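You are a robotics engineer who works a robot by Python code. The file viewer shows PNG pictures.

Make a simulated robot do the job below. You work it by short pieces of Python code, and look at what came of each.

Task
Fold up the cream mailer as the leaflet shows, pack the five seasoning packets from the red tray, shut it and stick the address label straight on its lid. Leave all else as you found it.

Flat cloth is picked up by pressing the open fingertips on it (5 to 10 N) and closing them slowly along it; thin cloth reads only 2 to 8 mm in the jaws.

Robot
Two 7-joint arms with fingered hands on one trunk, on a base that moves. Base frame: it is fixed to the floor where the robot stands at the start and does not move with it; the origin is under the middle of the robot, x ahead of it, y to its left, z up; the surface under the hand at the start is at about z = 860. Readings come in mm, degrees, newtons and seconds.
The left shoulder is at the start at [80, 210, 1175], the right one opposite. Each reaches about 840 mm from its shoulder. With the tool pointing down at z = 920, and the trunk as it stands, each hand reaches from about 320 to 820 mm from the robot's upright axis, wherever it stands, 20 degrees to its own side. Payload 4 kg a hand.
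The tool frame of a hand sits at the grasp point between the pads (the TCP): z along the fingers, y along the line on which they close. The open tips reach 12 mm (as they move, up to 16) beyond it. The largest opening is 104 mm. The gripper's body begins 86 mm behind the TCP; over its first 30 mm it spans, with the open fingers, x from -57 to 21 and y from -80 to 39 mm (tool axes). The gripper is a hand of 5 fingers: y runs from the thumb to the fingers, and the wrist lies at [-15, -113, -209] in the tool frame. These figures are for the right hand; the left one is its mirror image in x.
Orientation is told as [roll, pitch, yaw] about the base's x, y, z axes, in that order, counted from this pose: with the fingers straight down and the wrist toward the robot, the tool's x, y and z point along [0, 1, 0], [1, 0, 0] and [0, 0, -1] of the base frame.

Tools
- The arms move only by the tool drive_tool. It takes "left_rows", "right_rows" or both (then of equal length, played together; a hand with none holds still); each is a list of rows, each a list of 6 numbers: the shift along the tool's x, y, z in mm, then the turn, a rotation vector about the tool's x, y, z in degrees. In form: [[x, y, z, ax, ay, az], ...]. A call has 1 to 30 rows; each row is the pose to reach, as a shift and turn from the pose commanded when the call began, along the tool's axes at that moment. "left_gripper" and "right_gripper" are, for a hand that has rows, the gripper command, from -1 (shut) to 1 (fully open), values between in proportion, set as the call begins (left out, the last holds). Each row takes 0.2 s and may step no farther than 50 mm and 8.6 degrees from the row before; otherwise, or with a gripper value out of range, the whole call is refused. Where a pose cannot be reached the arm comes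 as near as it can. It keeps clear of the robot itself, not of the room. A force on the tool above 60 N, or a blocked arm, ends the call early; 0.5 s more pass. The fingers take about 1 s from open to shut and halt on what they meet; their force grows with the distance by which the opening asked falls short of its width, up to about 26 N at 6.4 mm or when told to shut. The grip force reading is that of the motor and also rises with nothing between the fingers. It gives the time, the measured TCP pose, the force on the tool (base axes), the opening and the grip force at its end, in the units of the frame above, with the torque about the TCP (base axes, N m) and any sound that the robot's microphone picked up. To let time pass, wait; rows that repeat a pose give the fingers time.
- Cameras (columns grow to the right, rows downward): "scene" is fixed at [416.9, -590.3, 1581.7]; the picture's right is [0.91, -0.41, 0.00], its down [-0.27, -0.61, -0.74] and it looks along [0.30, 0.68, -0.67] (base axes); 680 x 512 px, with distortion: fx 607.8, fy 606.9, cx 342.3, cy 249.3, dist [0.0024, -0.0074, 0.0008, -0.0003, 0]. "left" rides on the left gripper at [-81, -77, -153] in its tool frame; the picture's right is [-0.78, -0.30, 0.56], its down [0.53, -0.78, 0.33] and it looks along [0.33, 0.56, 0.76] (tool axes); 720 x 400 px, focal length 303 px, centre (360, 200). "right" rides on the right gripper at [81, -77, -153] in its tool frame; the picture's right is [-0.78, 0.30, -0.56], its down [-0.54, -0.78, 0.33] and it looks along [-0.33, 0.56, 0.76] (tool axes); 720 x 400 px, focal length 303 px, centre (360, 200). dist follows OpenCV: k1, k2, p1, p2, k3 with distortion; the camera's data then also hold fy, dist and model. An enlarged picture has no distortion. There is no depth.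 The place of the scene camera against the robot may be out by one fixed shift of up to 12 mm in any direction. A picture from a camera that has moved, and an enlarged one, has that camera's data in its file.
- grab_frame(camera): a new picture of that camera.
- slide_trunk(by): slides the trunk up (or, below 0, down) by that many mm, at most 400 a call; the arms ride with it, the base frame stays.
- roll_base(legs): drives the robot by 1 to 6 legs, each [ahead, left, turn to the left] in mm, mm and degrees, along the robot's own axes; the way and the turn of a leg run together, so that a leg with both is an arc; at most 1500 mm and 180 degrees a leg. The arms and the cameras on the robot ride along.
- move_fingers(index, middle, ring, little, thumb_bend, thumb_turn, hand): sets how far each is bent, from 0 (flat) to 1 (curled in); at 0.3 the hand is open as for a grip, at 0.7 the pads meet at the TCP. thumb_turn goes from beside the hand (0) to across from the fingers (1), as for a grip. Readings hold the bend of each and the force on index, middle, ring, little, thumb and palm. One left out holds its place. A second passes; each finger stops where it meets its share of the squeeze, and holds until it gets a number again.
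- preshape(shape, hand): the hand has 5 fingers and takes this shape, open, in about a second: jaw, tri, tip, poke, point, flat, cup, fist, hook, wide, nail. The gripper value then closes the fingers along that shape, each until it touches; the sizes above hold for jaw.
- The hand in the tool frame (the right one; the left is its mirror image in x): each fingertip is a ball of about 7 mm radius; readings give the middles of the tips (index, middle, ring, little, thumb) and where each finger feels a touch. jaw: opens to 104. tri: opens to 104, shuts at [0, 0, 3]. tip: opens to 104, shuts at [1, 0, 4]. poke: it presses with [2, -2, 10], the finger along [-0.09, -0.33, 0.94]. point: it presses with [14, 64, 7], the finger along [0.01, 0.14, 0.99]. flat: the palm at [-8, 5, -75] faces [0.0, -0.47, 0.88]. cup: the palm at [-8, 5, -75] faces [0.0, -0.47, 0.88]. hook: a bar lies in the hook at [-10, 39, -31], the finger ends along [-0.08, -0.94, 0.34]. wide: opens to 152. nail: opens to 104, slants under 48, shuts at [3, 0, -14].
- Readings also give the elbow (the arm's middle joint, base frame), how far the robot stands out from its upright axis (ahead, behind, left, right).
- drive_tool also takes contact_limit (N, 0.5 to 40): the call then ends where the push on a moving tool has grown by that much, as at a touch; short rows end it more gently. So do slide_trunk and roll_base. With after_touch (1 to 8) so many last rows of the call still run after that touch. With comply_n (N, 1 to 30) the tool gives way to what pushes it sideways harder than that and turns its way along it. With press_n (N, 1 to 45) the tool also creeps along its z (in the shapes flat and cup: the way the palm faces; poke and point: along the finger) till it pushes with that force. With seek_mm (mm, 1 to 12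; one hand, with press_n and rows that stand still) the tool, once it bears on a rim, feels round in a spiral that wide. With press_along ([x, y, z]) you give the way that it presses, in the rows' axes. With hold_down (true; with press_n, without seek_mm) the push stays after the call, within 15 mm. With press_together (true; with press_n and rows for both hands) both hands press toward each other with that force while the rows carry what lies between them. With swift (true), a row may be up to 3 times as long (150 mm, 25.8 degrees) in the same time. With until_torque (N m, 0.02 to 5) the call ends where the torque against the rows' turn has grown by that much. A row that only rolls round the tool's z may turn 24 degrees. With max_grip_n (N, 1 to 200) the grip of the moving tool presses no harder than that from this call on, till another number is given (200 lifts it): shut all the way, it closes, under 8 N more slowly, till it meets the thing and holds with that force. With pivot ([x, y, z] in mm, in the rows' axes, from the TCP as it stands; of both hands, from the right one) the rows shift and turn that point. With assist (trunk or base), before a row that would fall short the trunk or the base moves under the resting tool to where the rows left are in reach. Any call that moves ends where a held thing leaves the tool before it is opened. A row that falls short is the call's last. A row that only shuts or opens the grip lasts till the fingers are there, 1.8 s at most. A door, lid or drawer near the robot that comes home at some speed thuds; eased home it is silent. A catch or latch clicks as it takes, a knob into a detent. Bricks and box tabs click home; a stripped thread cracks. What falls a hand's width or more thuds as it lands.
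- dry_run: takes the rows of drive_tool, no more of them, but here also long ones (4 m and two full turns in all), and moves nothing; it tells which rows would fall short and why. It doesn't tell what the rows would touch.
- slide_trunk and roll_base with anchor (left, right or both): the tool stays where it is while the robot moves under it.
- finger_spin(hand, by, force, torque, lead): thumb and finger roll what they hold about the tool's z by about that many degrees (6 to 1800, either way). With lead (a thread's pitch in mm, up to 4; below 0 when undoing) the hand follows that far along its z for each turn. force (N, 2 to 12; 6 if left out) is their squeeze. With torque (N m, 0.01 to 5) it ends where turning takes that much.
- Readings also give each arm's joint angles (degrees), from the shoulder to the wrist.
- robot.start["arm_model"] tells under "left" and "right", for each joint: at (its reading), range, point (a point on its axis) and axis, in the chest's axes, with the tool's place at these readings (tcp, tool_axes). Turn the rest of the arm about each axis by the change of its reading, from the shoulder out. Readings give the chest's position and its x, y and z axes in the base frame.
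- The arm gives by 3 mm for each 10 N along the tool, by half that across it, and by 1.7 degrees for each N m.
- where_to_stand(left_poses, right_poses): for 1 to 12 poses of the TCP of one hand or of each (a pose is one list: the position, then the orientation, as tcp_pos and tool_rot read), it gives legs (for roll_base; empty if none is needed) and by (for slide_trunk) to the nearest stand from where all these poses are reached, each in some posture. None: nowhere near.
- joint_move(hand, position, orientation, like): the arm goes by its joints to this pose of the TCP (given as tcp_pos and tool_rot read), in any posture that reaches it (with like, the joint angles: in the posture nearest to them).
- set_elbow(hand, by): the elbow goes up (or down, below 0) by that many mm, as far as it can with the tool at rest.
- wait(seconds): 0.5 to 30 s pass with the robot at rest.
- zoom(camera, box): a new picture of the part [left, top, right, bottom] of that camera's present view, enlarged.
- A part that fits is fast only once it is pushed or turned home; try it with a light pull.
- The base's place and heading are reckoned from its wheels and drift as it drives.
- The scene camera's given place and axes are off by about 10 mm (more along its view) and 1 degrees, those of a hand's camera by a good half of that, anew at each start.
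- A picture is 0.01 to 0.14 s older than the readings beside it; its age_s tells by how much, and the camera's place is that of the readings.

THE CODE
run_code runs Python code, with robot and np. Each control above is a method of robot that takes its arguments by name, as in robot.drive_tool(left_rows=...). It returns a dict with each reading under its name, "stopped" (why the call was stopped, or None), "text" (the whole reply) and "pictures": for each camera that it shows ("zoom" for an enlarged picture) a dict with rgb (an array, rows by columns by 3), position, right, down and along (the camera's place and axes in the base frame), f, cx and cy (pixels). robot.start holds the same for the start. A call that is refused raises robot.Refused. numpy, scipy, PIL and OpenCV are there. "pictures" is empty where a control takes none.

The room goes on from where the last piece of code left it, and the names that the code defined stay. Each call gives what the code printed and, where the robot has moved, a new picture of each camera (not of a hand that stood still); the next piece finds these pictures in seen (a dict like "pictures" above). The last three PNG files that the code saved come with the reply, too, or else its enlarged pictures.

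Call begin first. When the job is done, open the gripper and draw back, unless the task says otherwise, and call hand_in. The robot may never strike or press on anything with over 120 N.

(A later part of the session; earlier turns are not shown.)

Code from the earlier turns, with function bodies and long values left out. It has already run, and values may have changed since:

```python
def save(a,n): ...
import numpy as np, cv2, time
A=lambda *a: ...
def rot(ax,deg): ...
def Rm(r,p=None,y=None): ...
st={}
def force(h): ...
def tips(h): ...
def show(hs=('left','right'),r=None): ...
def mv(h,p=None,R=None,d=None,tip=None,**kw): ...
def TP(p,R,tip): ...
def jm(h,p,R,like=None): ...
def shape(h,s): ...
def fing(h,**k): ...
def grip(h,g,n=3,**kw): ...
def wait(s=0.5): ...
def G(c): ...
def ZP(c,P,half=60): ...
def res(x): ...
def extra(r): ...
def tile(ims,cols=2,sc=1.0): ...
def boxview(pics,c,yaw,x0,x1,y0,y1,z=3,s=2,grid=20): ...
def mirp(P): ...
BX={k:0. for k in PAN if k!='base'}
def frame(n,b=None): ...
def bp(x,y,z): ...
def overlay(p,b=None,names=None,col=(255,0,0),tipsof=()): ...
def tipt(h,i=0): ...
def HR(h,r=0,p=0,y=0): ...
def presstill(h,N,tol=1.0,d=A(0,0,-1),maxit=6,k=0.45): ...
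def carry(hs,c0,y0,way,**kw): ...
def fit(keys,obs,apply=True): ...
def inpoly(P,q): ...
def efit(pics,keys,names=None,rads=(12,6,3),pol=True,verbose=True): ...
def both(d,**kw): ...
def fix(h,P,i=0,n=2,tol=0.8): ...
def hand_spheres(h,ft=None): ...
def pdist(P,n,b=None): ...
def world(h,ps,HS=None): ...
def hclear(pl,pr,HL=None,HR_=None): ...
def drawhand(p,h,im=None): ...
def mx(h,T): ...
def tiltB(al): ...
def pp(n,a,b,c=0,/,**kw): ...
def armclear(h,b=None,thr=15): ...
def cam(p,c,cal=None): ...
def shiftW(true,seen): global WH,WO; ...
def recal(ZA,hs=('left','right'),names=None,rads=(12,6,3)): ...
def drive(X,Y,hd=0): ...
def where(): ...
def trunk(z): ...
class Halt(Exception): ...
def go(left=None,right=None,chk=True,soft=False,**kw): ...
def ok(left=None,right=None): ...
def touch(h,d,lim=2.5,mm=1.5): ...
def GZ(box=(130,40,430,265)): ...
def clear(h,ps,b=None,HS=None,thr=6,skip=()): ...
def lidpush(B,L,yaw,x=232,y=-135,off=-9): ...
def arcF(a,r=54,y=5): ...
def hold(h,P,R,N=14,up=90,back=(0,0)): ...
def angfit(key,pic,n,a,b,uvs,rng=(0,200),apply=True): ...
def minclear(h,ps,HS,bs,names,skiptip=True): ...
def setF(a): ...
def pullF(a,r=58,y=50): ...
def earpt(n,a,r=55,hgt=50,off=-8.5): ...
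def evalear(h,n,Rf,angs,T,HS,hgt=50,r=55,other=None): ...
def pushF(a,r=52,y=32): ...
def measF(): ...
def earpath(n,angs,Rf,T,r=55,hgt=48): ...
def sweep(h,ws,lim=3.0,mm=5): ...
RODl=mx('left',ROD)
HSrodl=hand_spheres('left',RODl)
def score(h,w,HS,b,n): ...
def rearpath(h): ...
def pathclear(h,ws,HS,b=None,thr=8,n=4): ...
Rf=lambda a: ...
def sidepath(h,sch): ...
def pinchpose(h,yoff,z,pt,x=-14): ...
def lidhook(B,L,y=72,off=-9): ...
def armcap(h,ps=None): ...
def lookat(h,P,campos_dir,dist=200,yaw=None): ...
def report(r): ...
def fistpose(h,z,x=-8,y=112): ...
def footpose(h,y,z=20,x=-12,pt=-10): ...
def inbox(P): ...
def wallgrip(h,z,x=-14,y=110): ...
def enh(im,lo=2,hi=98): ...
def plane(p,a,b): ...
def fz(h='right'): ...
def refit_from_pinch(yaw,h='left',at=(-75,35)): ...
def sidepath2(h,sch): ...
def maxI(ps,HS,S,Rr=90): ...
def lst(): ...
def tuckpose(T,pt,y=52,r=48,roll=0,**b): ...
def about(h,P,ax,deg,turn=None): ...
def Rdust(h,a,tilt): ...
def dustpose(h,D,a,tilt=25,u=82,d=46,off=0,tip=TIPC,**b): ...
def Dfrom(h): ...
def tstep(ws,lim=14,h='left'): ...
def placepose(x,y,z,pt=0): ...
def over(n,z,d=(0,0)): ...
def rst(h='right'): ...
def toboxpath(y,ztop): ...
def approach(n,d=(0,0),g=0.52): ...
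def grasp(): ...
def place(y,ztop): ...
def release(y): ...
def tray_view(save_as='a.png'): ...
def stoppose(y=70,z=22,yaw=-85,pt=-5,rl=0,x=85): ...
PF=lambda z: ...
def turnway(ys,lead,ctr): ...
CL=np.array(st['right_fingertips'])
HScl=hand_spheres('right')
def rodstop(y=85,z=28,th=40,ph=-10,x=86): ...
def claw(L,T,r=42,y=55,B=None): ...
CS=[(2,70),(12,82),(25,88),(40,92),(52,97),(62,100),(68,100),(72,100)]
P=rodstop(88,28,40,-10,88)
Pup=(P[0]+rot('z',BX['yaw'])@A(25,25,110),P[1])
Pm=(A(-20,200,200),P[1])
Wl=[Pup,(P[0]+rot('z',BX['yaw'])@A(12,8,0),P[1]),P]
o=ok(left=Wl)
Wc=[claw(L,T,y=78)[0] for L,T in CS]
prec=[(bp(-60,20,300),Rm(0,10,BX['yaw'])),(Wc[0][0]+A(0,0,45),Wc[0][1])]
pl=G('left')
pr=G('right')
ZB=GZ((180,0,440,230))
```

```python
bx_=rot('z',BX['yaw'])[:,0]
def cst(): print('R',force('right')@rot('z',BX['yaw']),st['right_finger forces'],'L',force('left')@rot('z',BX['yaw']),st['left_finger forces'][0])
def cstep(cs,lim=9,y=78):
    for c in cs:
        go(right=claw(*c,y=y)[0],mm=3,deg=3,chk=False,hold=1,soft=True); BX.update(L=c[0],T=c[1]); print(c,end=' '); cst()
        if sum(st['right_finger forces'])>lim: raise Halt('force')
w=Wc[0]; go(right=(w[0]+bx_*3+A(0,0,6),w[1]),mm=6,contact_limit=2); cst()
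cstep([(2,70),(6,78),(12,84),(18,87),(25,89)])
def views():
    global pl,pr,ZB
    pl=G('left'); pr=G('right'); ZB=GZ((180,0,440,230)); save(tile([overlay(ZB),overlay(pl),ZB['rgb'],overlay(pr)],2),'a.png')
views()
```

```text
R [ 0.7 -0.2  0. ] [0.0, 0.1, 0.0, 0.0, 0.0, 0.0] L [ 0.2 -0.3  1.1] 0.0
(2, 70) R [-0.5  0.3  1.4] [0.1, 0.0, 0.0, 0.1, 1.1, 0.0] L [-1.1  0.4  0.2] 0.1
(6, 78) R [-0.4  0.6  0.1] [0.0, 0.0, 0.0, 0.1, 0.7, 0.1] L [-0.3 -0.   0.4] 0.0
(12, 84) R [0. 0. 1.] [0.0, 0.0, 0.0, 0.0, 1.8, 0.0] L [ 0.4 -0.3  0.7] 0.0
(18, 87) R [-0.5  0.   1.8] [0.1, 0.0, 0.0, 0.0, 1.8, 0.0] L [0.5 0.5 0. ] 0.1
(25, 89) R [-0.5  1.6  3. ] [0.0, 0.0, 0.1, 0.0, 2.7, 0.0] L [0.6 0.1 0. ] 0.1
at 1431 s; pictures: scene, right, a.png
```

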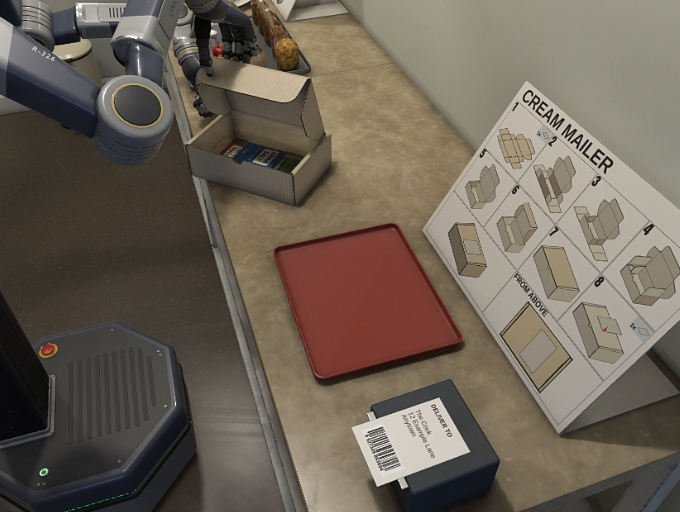

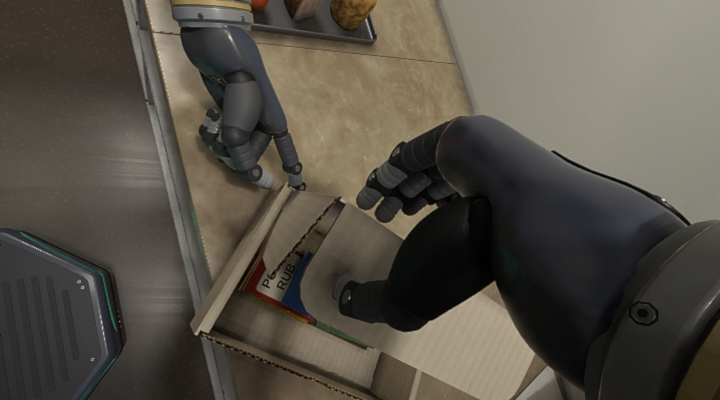

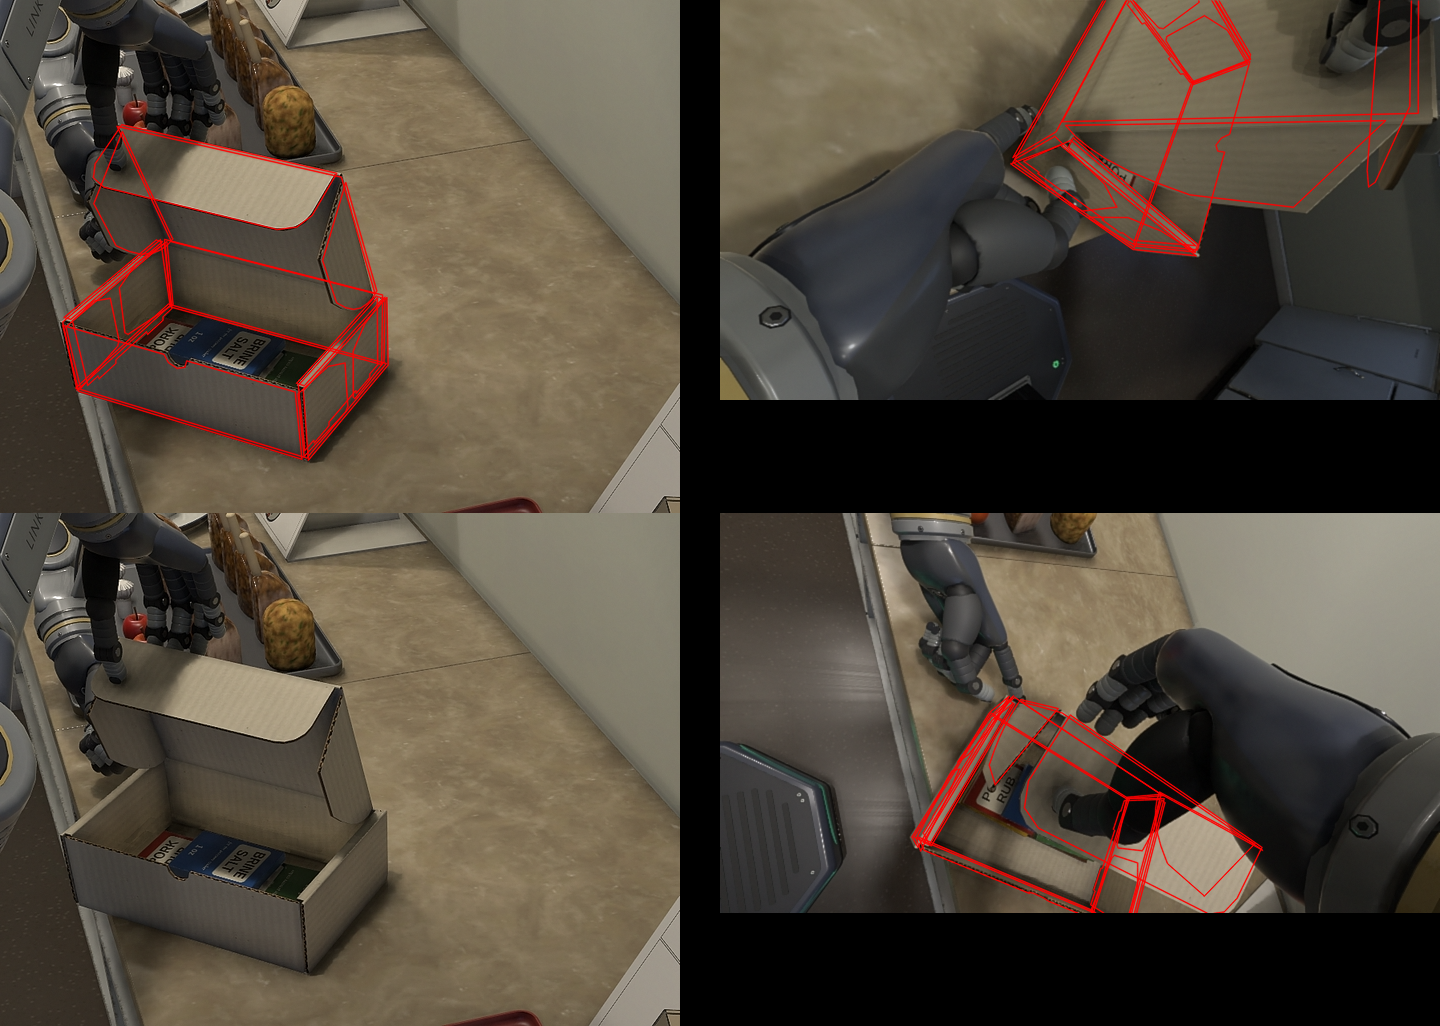

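```python
cstep([(30,90),(35,91),(40,92),(45,94)])
views()
z1=ZP('scene',bp(30,-108,75),35); z2=ZP('left',bp(30,108,75),90)
save(tile([enh(z1['rgb']),enh(z2['rgb'])],2),'b.png')
```

```text
(30, 90) R [-0.9  1.1  3.6] [0.0, 0.0, 0.0, 0.1, 2.9, 0.0] L [-0.5  0.3 -0.6] 0.0
(35, 91) R [-0.1 -1.1  2.3] [0.0, 0.1, 0.0, 0.0, 2.2, 0.0] L [ 0.4  0.6 -0.1] 0.1
(40, 92) R [-0.6  1.3  3.8] [0.1, 0.4, 0.0, 0.1, 2.4, 0.0] L [0.3 0.1 0.4] 0.0
(45, 94) R [-1.  -0.1  2.7] [0.0, 0.0, 0.0, 0.0, 2.9, 0.0] L [ 0.2 -0.1 -0.1] 0.0
at 1436 s; pictures: scene, right, a.png, b.png
```

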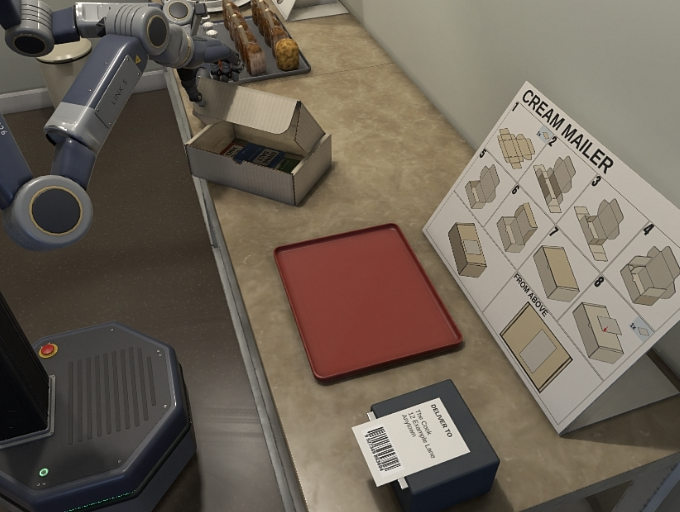

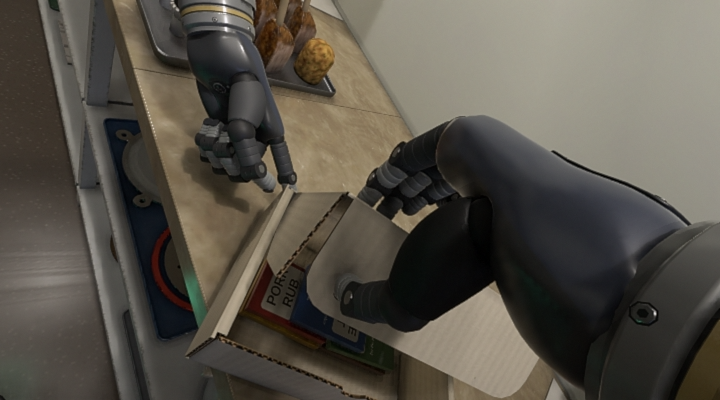

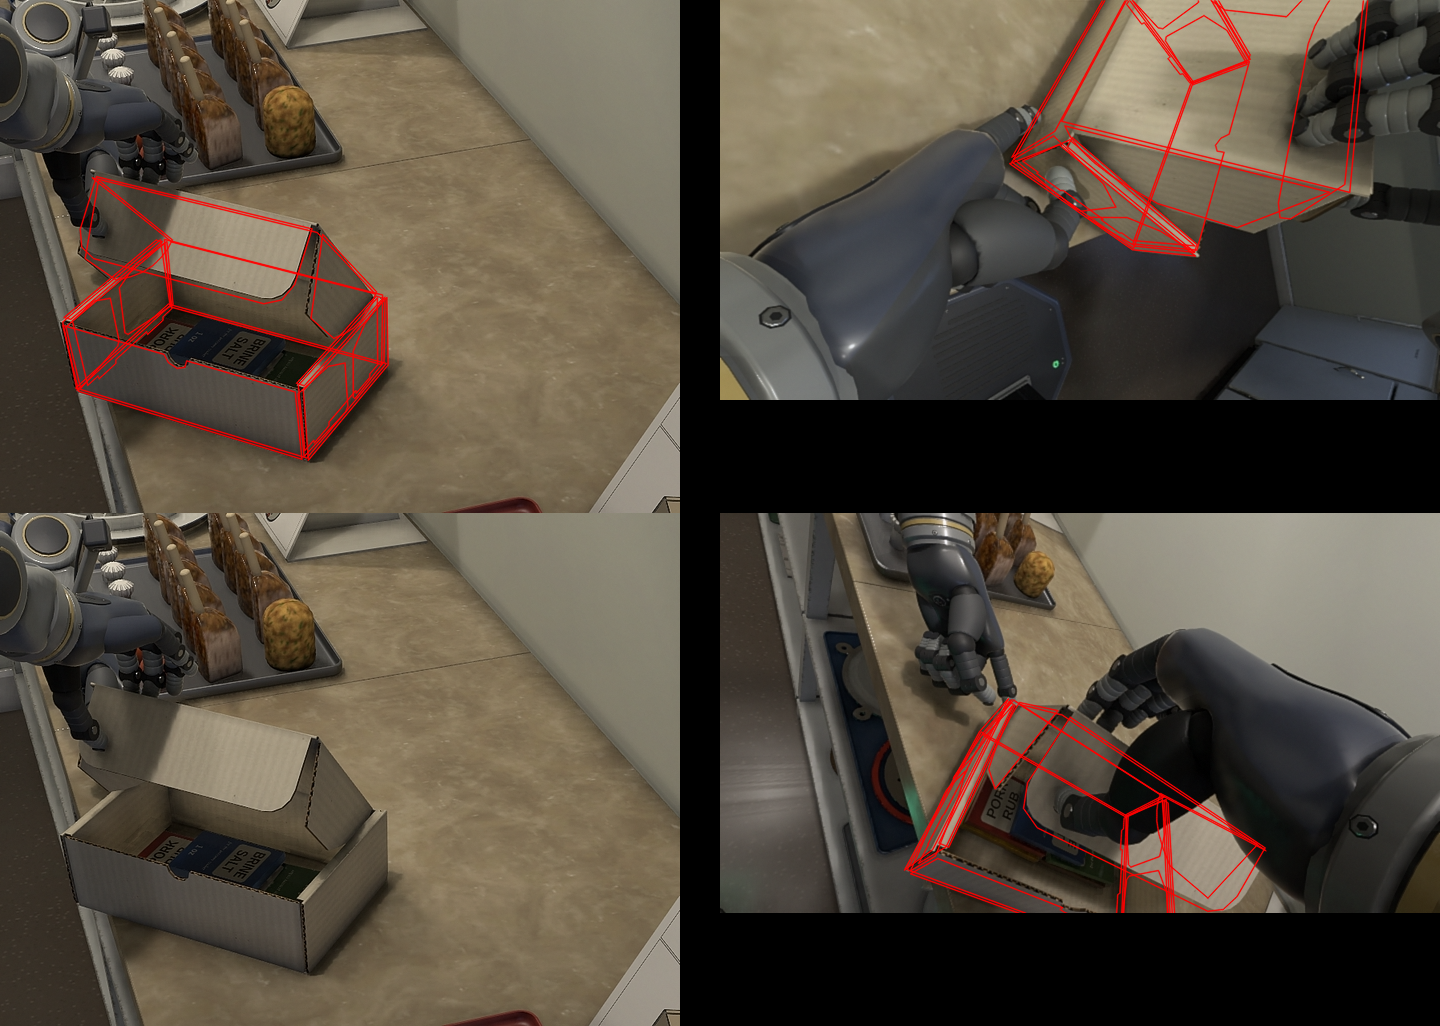

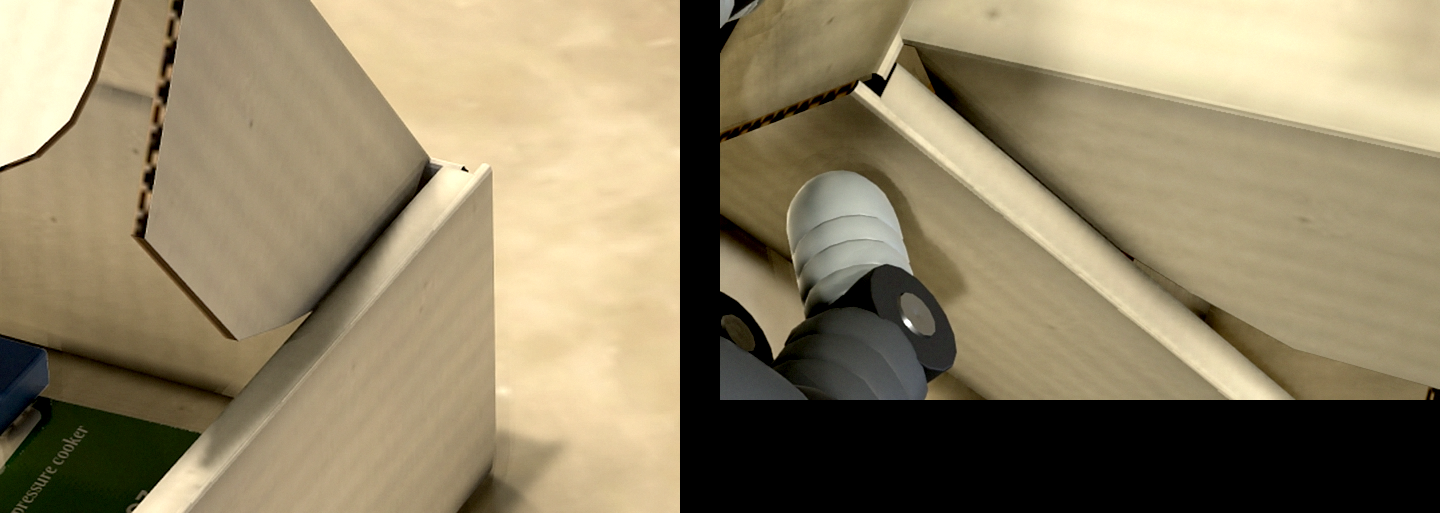

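```python
cstep([(50,96),(54,98),(58,99),(62,100)])
views()
z1=ZP('scene',bp(-70,-85,85),35); z2=ZP('right',bp(-70,85,85),90)
save(tile([enh(z1['rgb']),enh(z2['rgb']),overlay(z1,names=['T','F','Rr']),overlay(z2,names=['T','F','Rl'])],2),'b.png')
```

```text
(50, 96) R [-1.2  2.   2.7] [0.1, 0.0, 0.0, 0.0, 3.1, 0.1] L [ 0.2 -0.4 -1.1] 0.0
(54, 98) R [-0.5 -1.2  2.7] [0.2, 0.3, 0.1, 0.0, 2.3, 0.0] L [ 0.1  0.7 -0.3] 0.1
(58, 99) R [-1.5  1.4  3.1] [0.5, 0.5, 0.0, 0.0, 2.3, 0.1] L [ 0.7 -0.7  0.7] 0.0
(62, 100) R [-1.  -0.4  1.8] [0.7, 0.3, 0.0, 0.0, 1.9, 0.0] L [-0.7 -0.6 -0.8] 0.1
at 1441 s; pictures: scene, right, a.png, b.png
```

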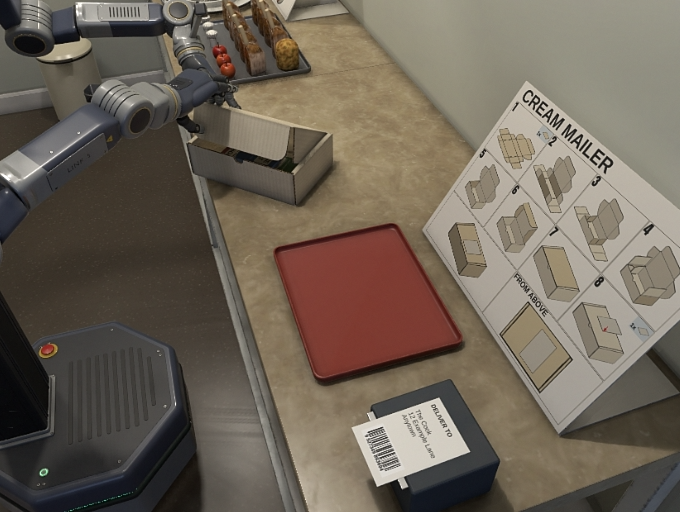

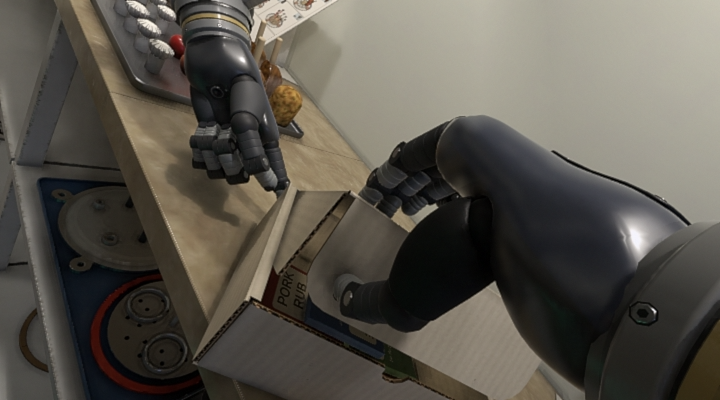

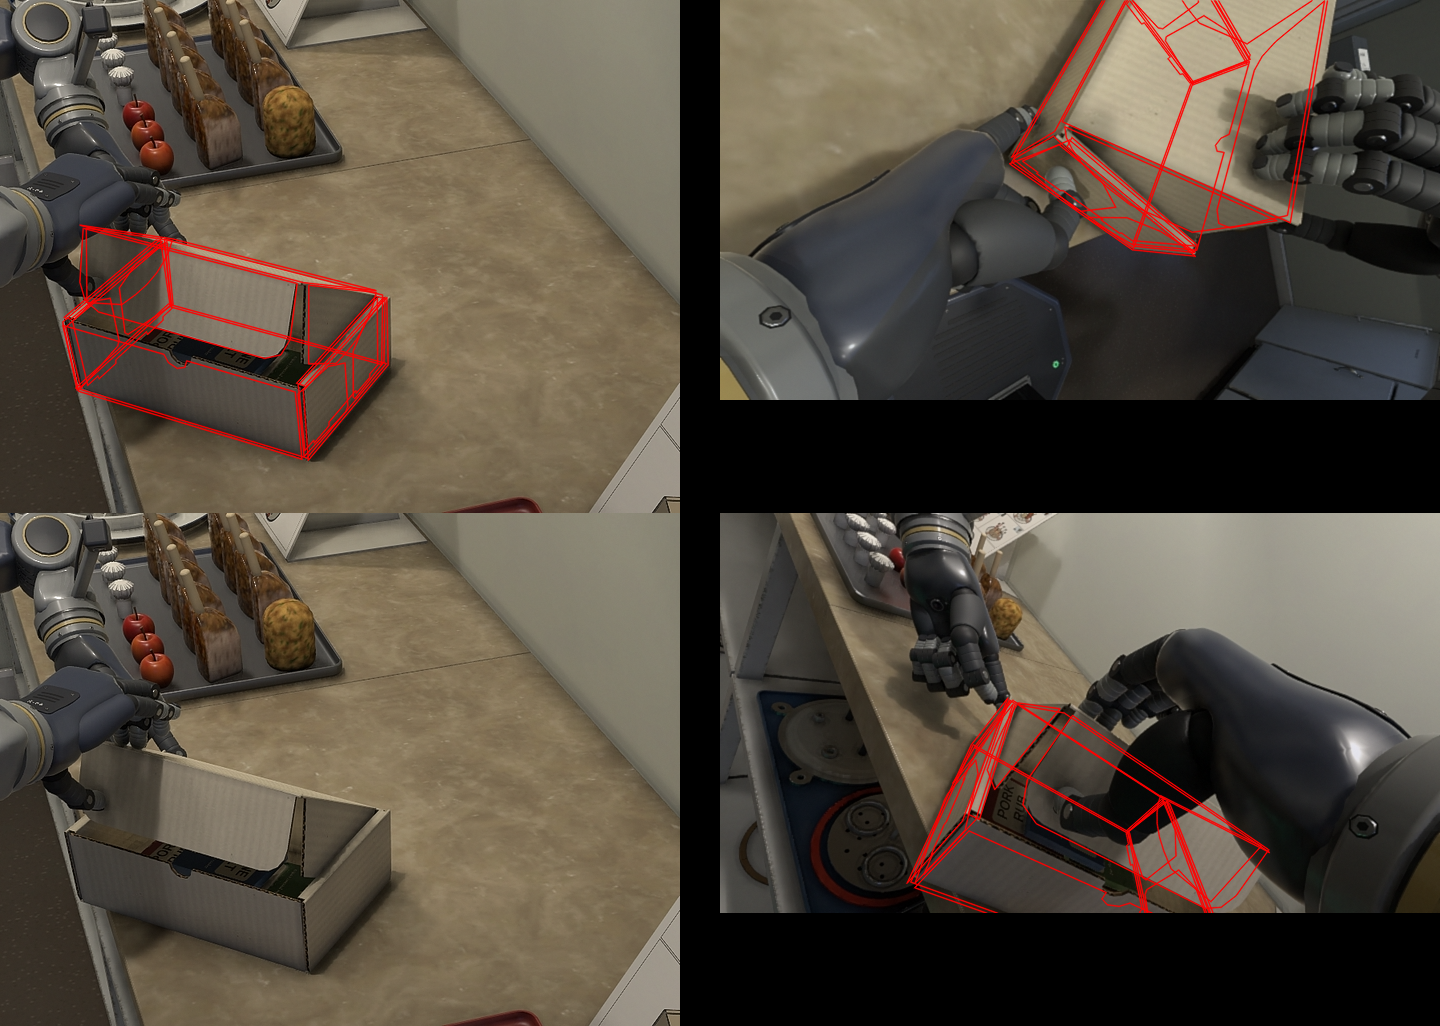

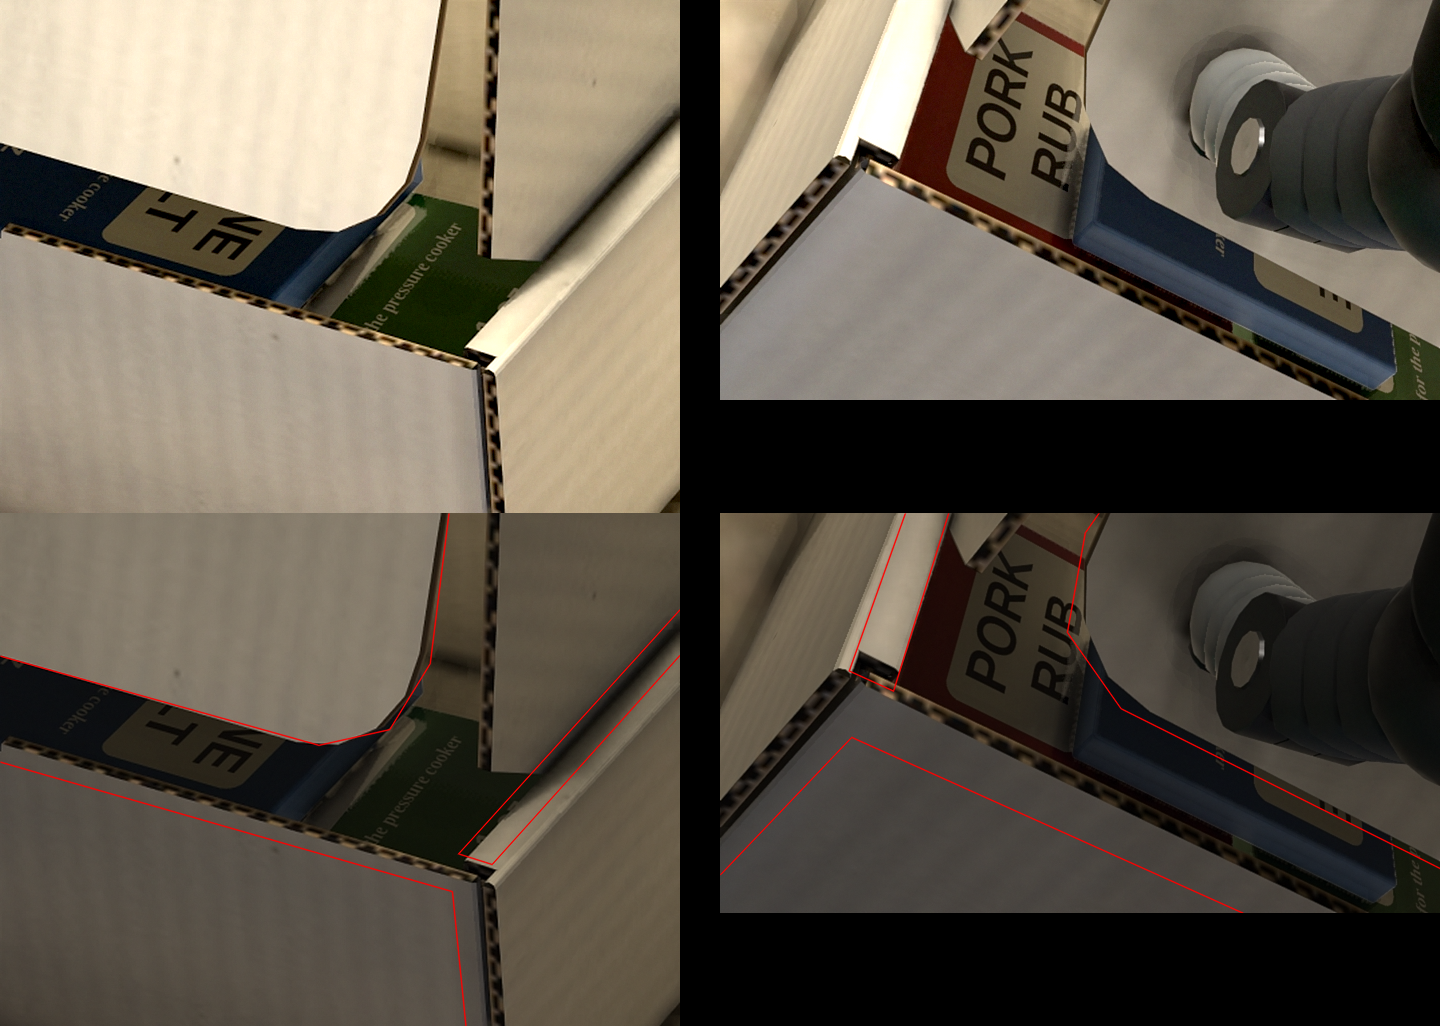

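```python
obs=[(z1,'F',-145.5,-112.5,474,369),(z1,'F',-145.5,-11,6,233),(z1,'Sr',-75.5,-187.5,496,375),(z1,'Rr',-71,-194.5,467,347),(z1,'T',355.5,-80,325,231),(z1,'Dr',262,-167,490,259),
(z2,'F',-145.5,112.5,143,170),(z2,'Sl',-75.5,187.5,118,160),(z2,'T',355.5,80,412,187),(z2,'Dl',262,167,252,52),
(ZB,'Sr',-75.5,-116.5,309,459),(ZB,'Sr',75.5,-116.5,391,364),(ZB,'Sr',75.5,-187.5,390,299),(ZB,'Sl',-75.5,116.5,78,390),(ZB,'L',290,-105,304,283),(ZB,'L',145.5,-105,376,294),
(pl,'L',290,105,580,226),(pl,'L',145.5,105,346,133),(pl,'Sl',-75.5,187.5,476,254),(pr,'L',290,105,351,191)]
fit(['x','y','yaw','F','B','L','T'],obs)
print('tip',inbox(pp('T',355.5,0,-1.5)),'wall inner top',inbox(pp('F',-145.5,50,1.5)))
R_,t_=frame('T'); print('thumb',(tips('right')[4]-t_)@R_); R_,t_=frame('L'); print('fingers',(tips('right')[:2]-t_)@R_)
for L in (65,68,70,72): print(L,inbox(pp('T',355.5,0,-1.5,L=L)))
save(tile([overlay(z1,names=['T','F','Rr']),overlay(z2,names=['T','F','Rl'])],2),'b.png')
```

```text
{'x': 101.6, 'y': -63.7, 'yaw': 45.4, 'F': 92.5, 'B': 91.7, 'L': 54.7, 'T': 104.8} res mm [-0.4, -1.3, -0.7, -1.6, -0.7, -0.3, -0.6, -1.1, -0.9, -1.3, 1.5, -0.4, 1.4, 1.5, -0.3, 1.8, 0.6, -0.5, -0.4, 2.0, -0.0, 0.8, -0.8, 1.0, -1.0, -1.3, 1.0, -1.5, -1.9, -1.7, -1.2, 0.2, -0.5, -2.2, 1.8, -6.0, -2.0, -0.5, -0.8, 3.8]
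tip [-69.9  -0.   90.6] wall inner top [-70.5  50.   71.9]
thumb [334.3  78.4 -11.1]
fingers [[261.7  84.7  -8.5]
 [261.   68.3  -9.7]]
65 [-70.9  -0.   64.6]
68 [-70.3  -0.   57.1]
70 [-69.7  -0.   52.1]
72 [-68.9  -0.   47.2]
at 1441 s; pictures: b.png
```

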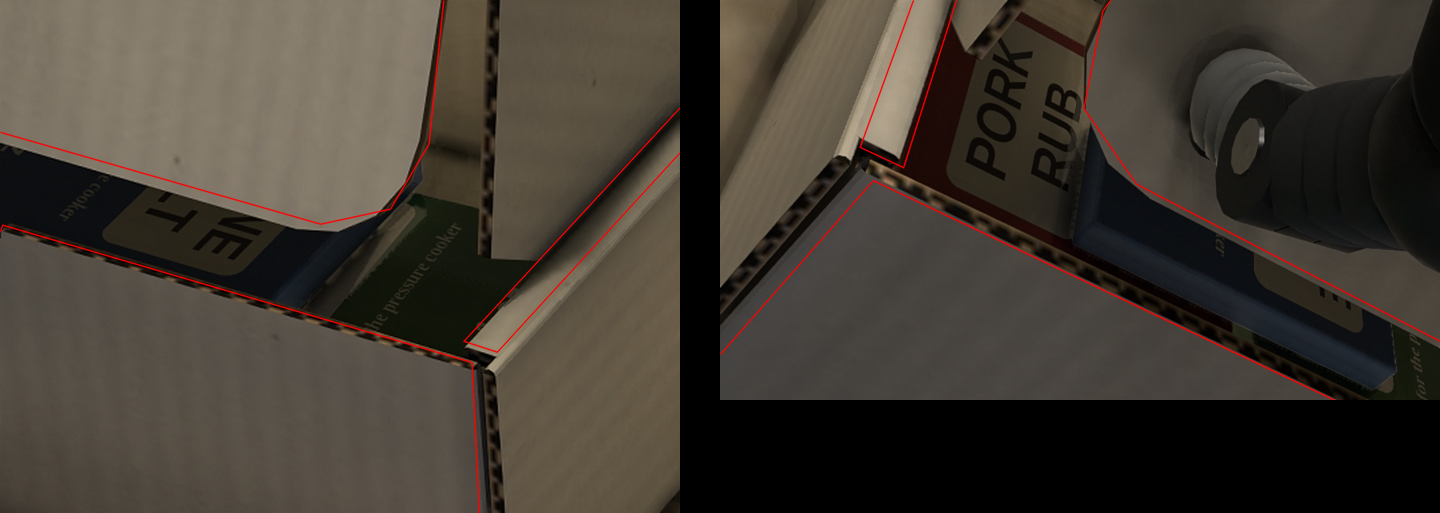

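```python
print(inbox(tips('left')[0]))
bx_=rot('z',BX['yaw'])[:,0]
for i in range(5):
    if st['left_finger forces'][0]>0.35: break
    mv('left',d=-bx_*1.0,hold=1,soft=True)
print(inbox(tips('left')[0])); cst()
cstep([(55.5,107),(58,107),(60,107),(62,107)])
z1=ZP('scene',bp(-70,-85,80),35); z2=ZP('right',bp(-70,85,80),90)
save(tile([enh(z1['rgb']),enh(z2['rgb']),overlay(z1,names=['T','F','Rr']),overlay(z2,names=['T','F','Rl'])],2),'b.png')
```

```text
[82.4 92.4 28.8]
[82.7 92.7 25.6]
R [-1.2 -0.5  1.3] [0.6, 0.1, 0.1, 0.0, 2.0, 0.0] L [ 1.2 -0.9 -0.5] 0.8
(55.5, 107) R [-1.7  1.2  1.3] [0.5, 0.0, 0.1, 0.0, 1.7, 0.0] L [0.6 0.1 0.5] 0.6
(58, 107) R [-1.  -0.9  1.8] [0.8, 0.4, 0.0, 0.1, 2.1, 0.1] L [ 0.5  0.5 -0.9] 0.6
(60, 107) R [-0.4 -0.   0.8] [0.7, 0.3, 0.1, 0.1, 1.9, 0.0] L [-0.4  0.2  0.3] 0.0
(62, 107) R [-2.3  0.2  1. ] [0.6, 0.2, 0.0, 0.1, 2.2, 0.0] L [ 0.8 -1.5  0.1] 2.1
at 1447 s; pictures: scene, right, b.png
```

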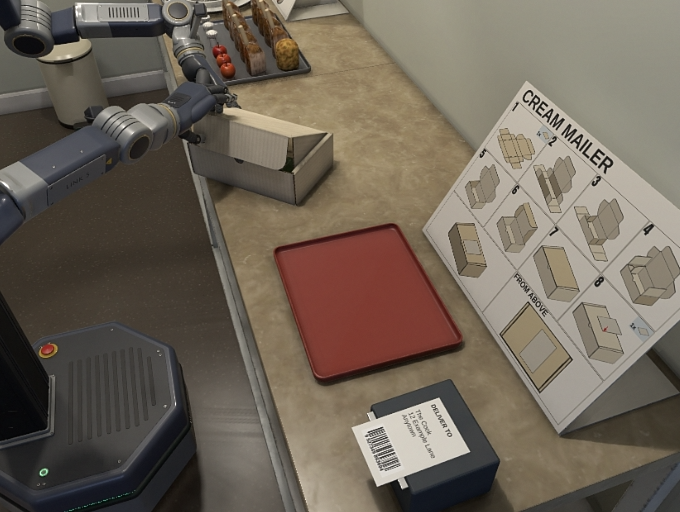

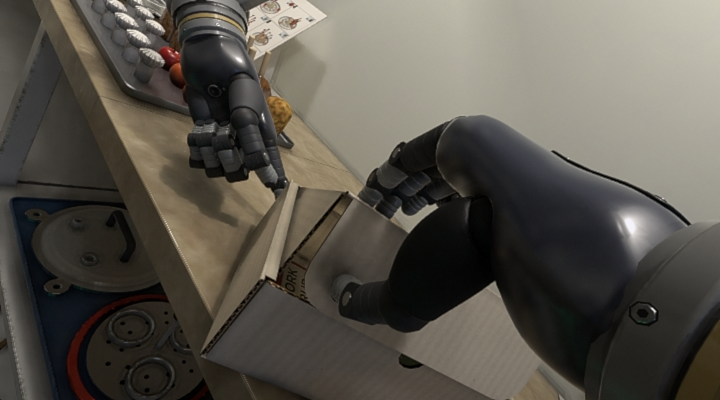

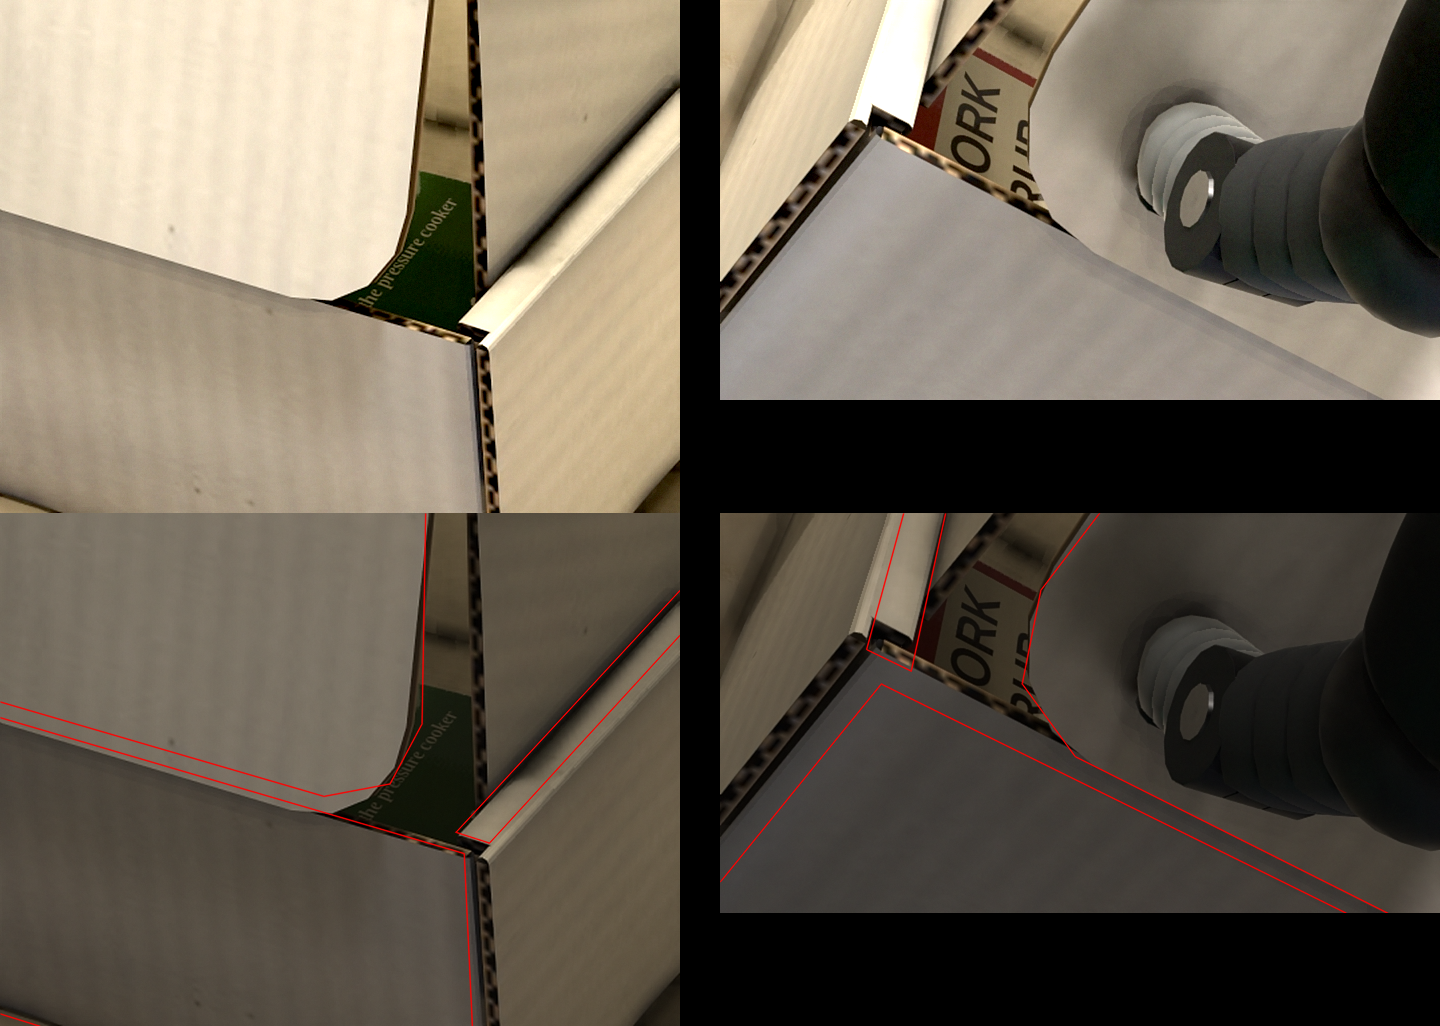

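```python
def tview():
    global z1,z2
    z1=ZP('scene',bp(-70,-85,80),35); z2=ZP('right',bp(-70,85,80),90); return [enh(z1['rgb']),enh(z2['rgb'])]
cstep([(60,107),(60,113)]); a=tview()
cstep([(62,113)]); b=tview()
save(tile(a+b,2),'b.png')
```

```text
(60, 107) R [-1.7 -0.6  1.1] [0.4, 0.1, 0.0, 0.0, 2.6, 0.0] L [ 1.9 -0.2 -1.7] 2.9
(60, 113) R [-3.5  0.2  0.9] [0.1, 0.1, 0.0, 0.0, 3.0, 0.1] L [ 2.5 -0.3  0.4] 1.8
(62, 113) R [-0.8 -0.4  0.9] [0.6, 0.5, 0.0, 0.0, 2.4, 0.0] L [0.2 0.5 0.8] 0.3
at 1451 s; pictures: scene, b.png
```

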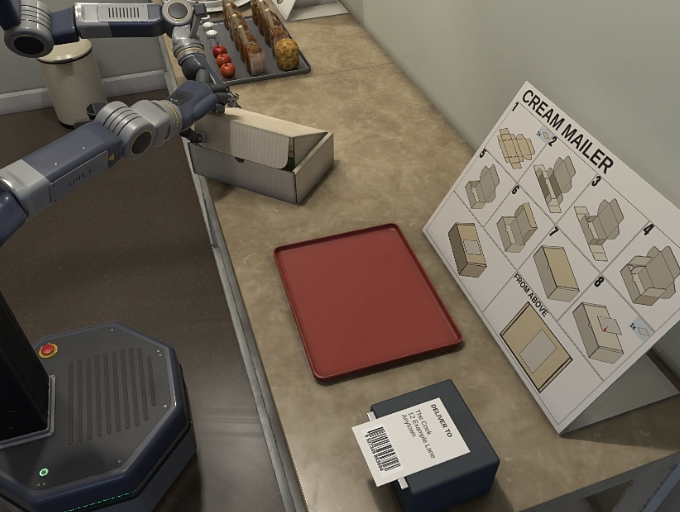

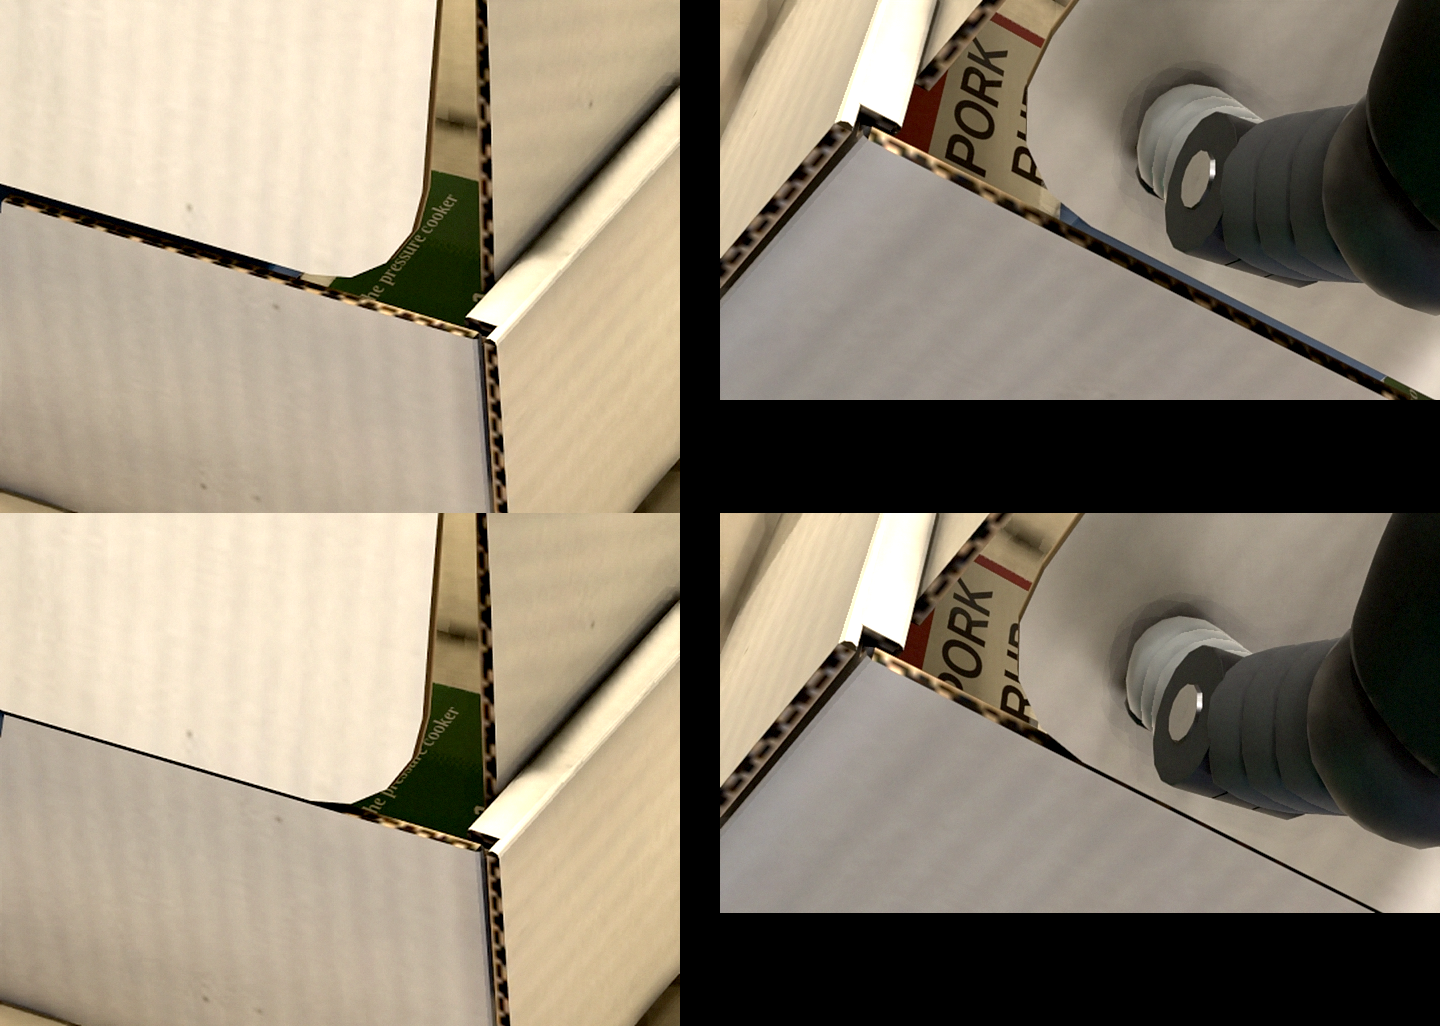

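```python
cstep([(60,113),(60,120)]); a=tview(); print(inbox(tips('left')[0]),inbox(tips('right')[4]))
cstep([(62,120)]); b=tview()
save(tile(a+b,2),'b.png')
```

```text
(60, 113) R [-2.4  0.2  1.2] [0.4, 0.1, 0.0, 0.0, 2.4, 0.0] L [ 0.3  0.9 -0.4] 0.6
(60, 120) R [-3.   0.2  2.8] [0.5, 0.5, 0.1, 0.0, 2.7, 0.0] L [ 1.3  0.2 -0.6] 1.5
[87.9 90.4 27.3] [-67.2  76.8  99.1]
  >> stopped in row 3 (right hand): the held thing left the tool; the commanded pose is now the measured one []
(62, 120) R [-2.3 -0.5  1.7] [0.5, 0.7, 0.0, 0.0, 2.7, 0.0] L [ 2.4  0.1 -0.1] 2.2
at 1455 s; pictures: scene, right, b.png
```

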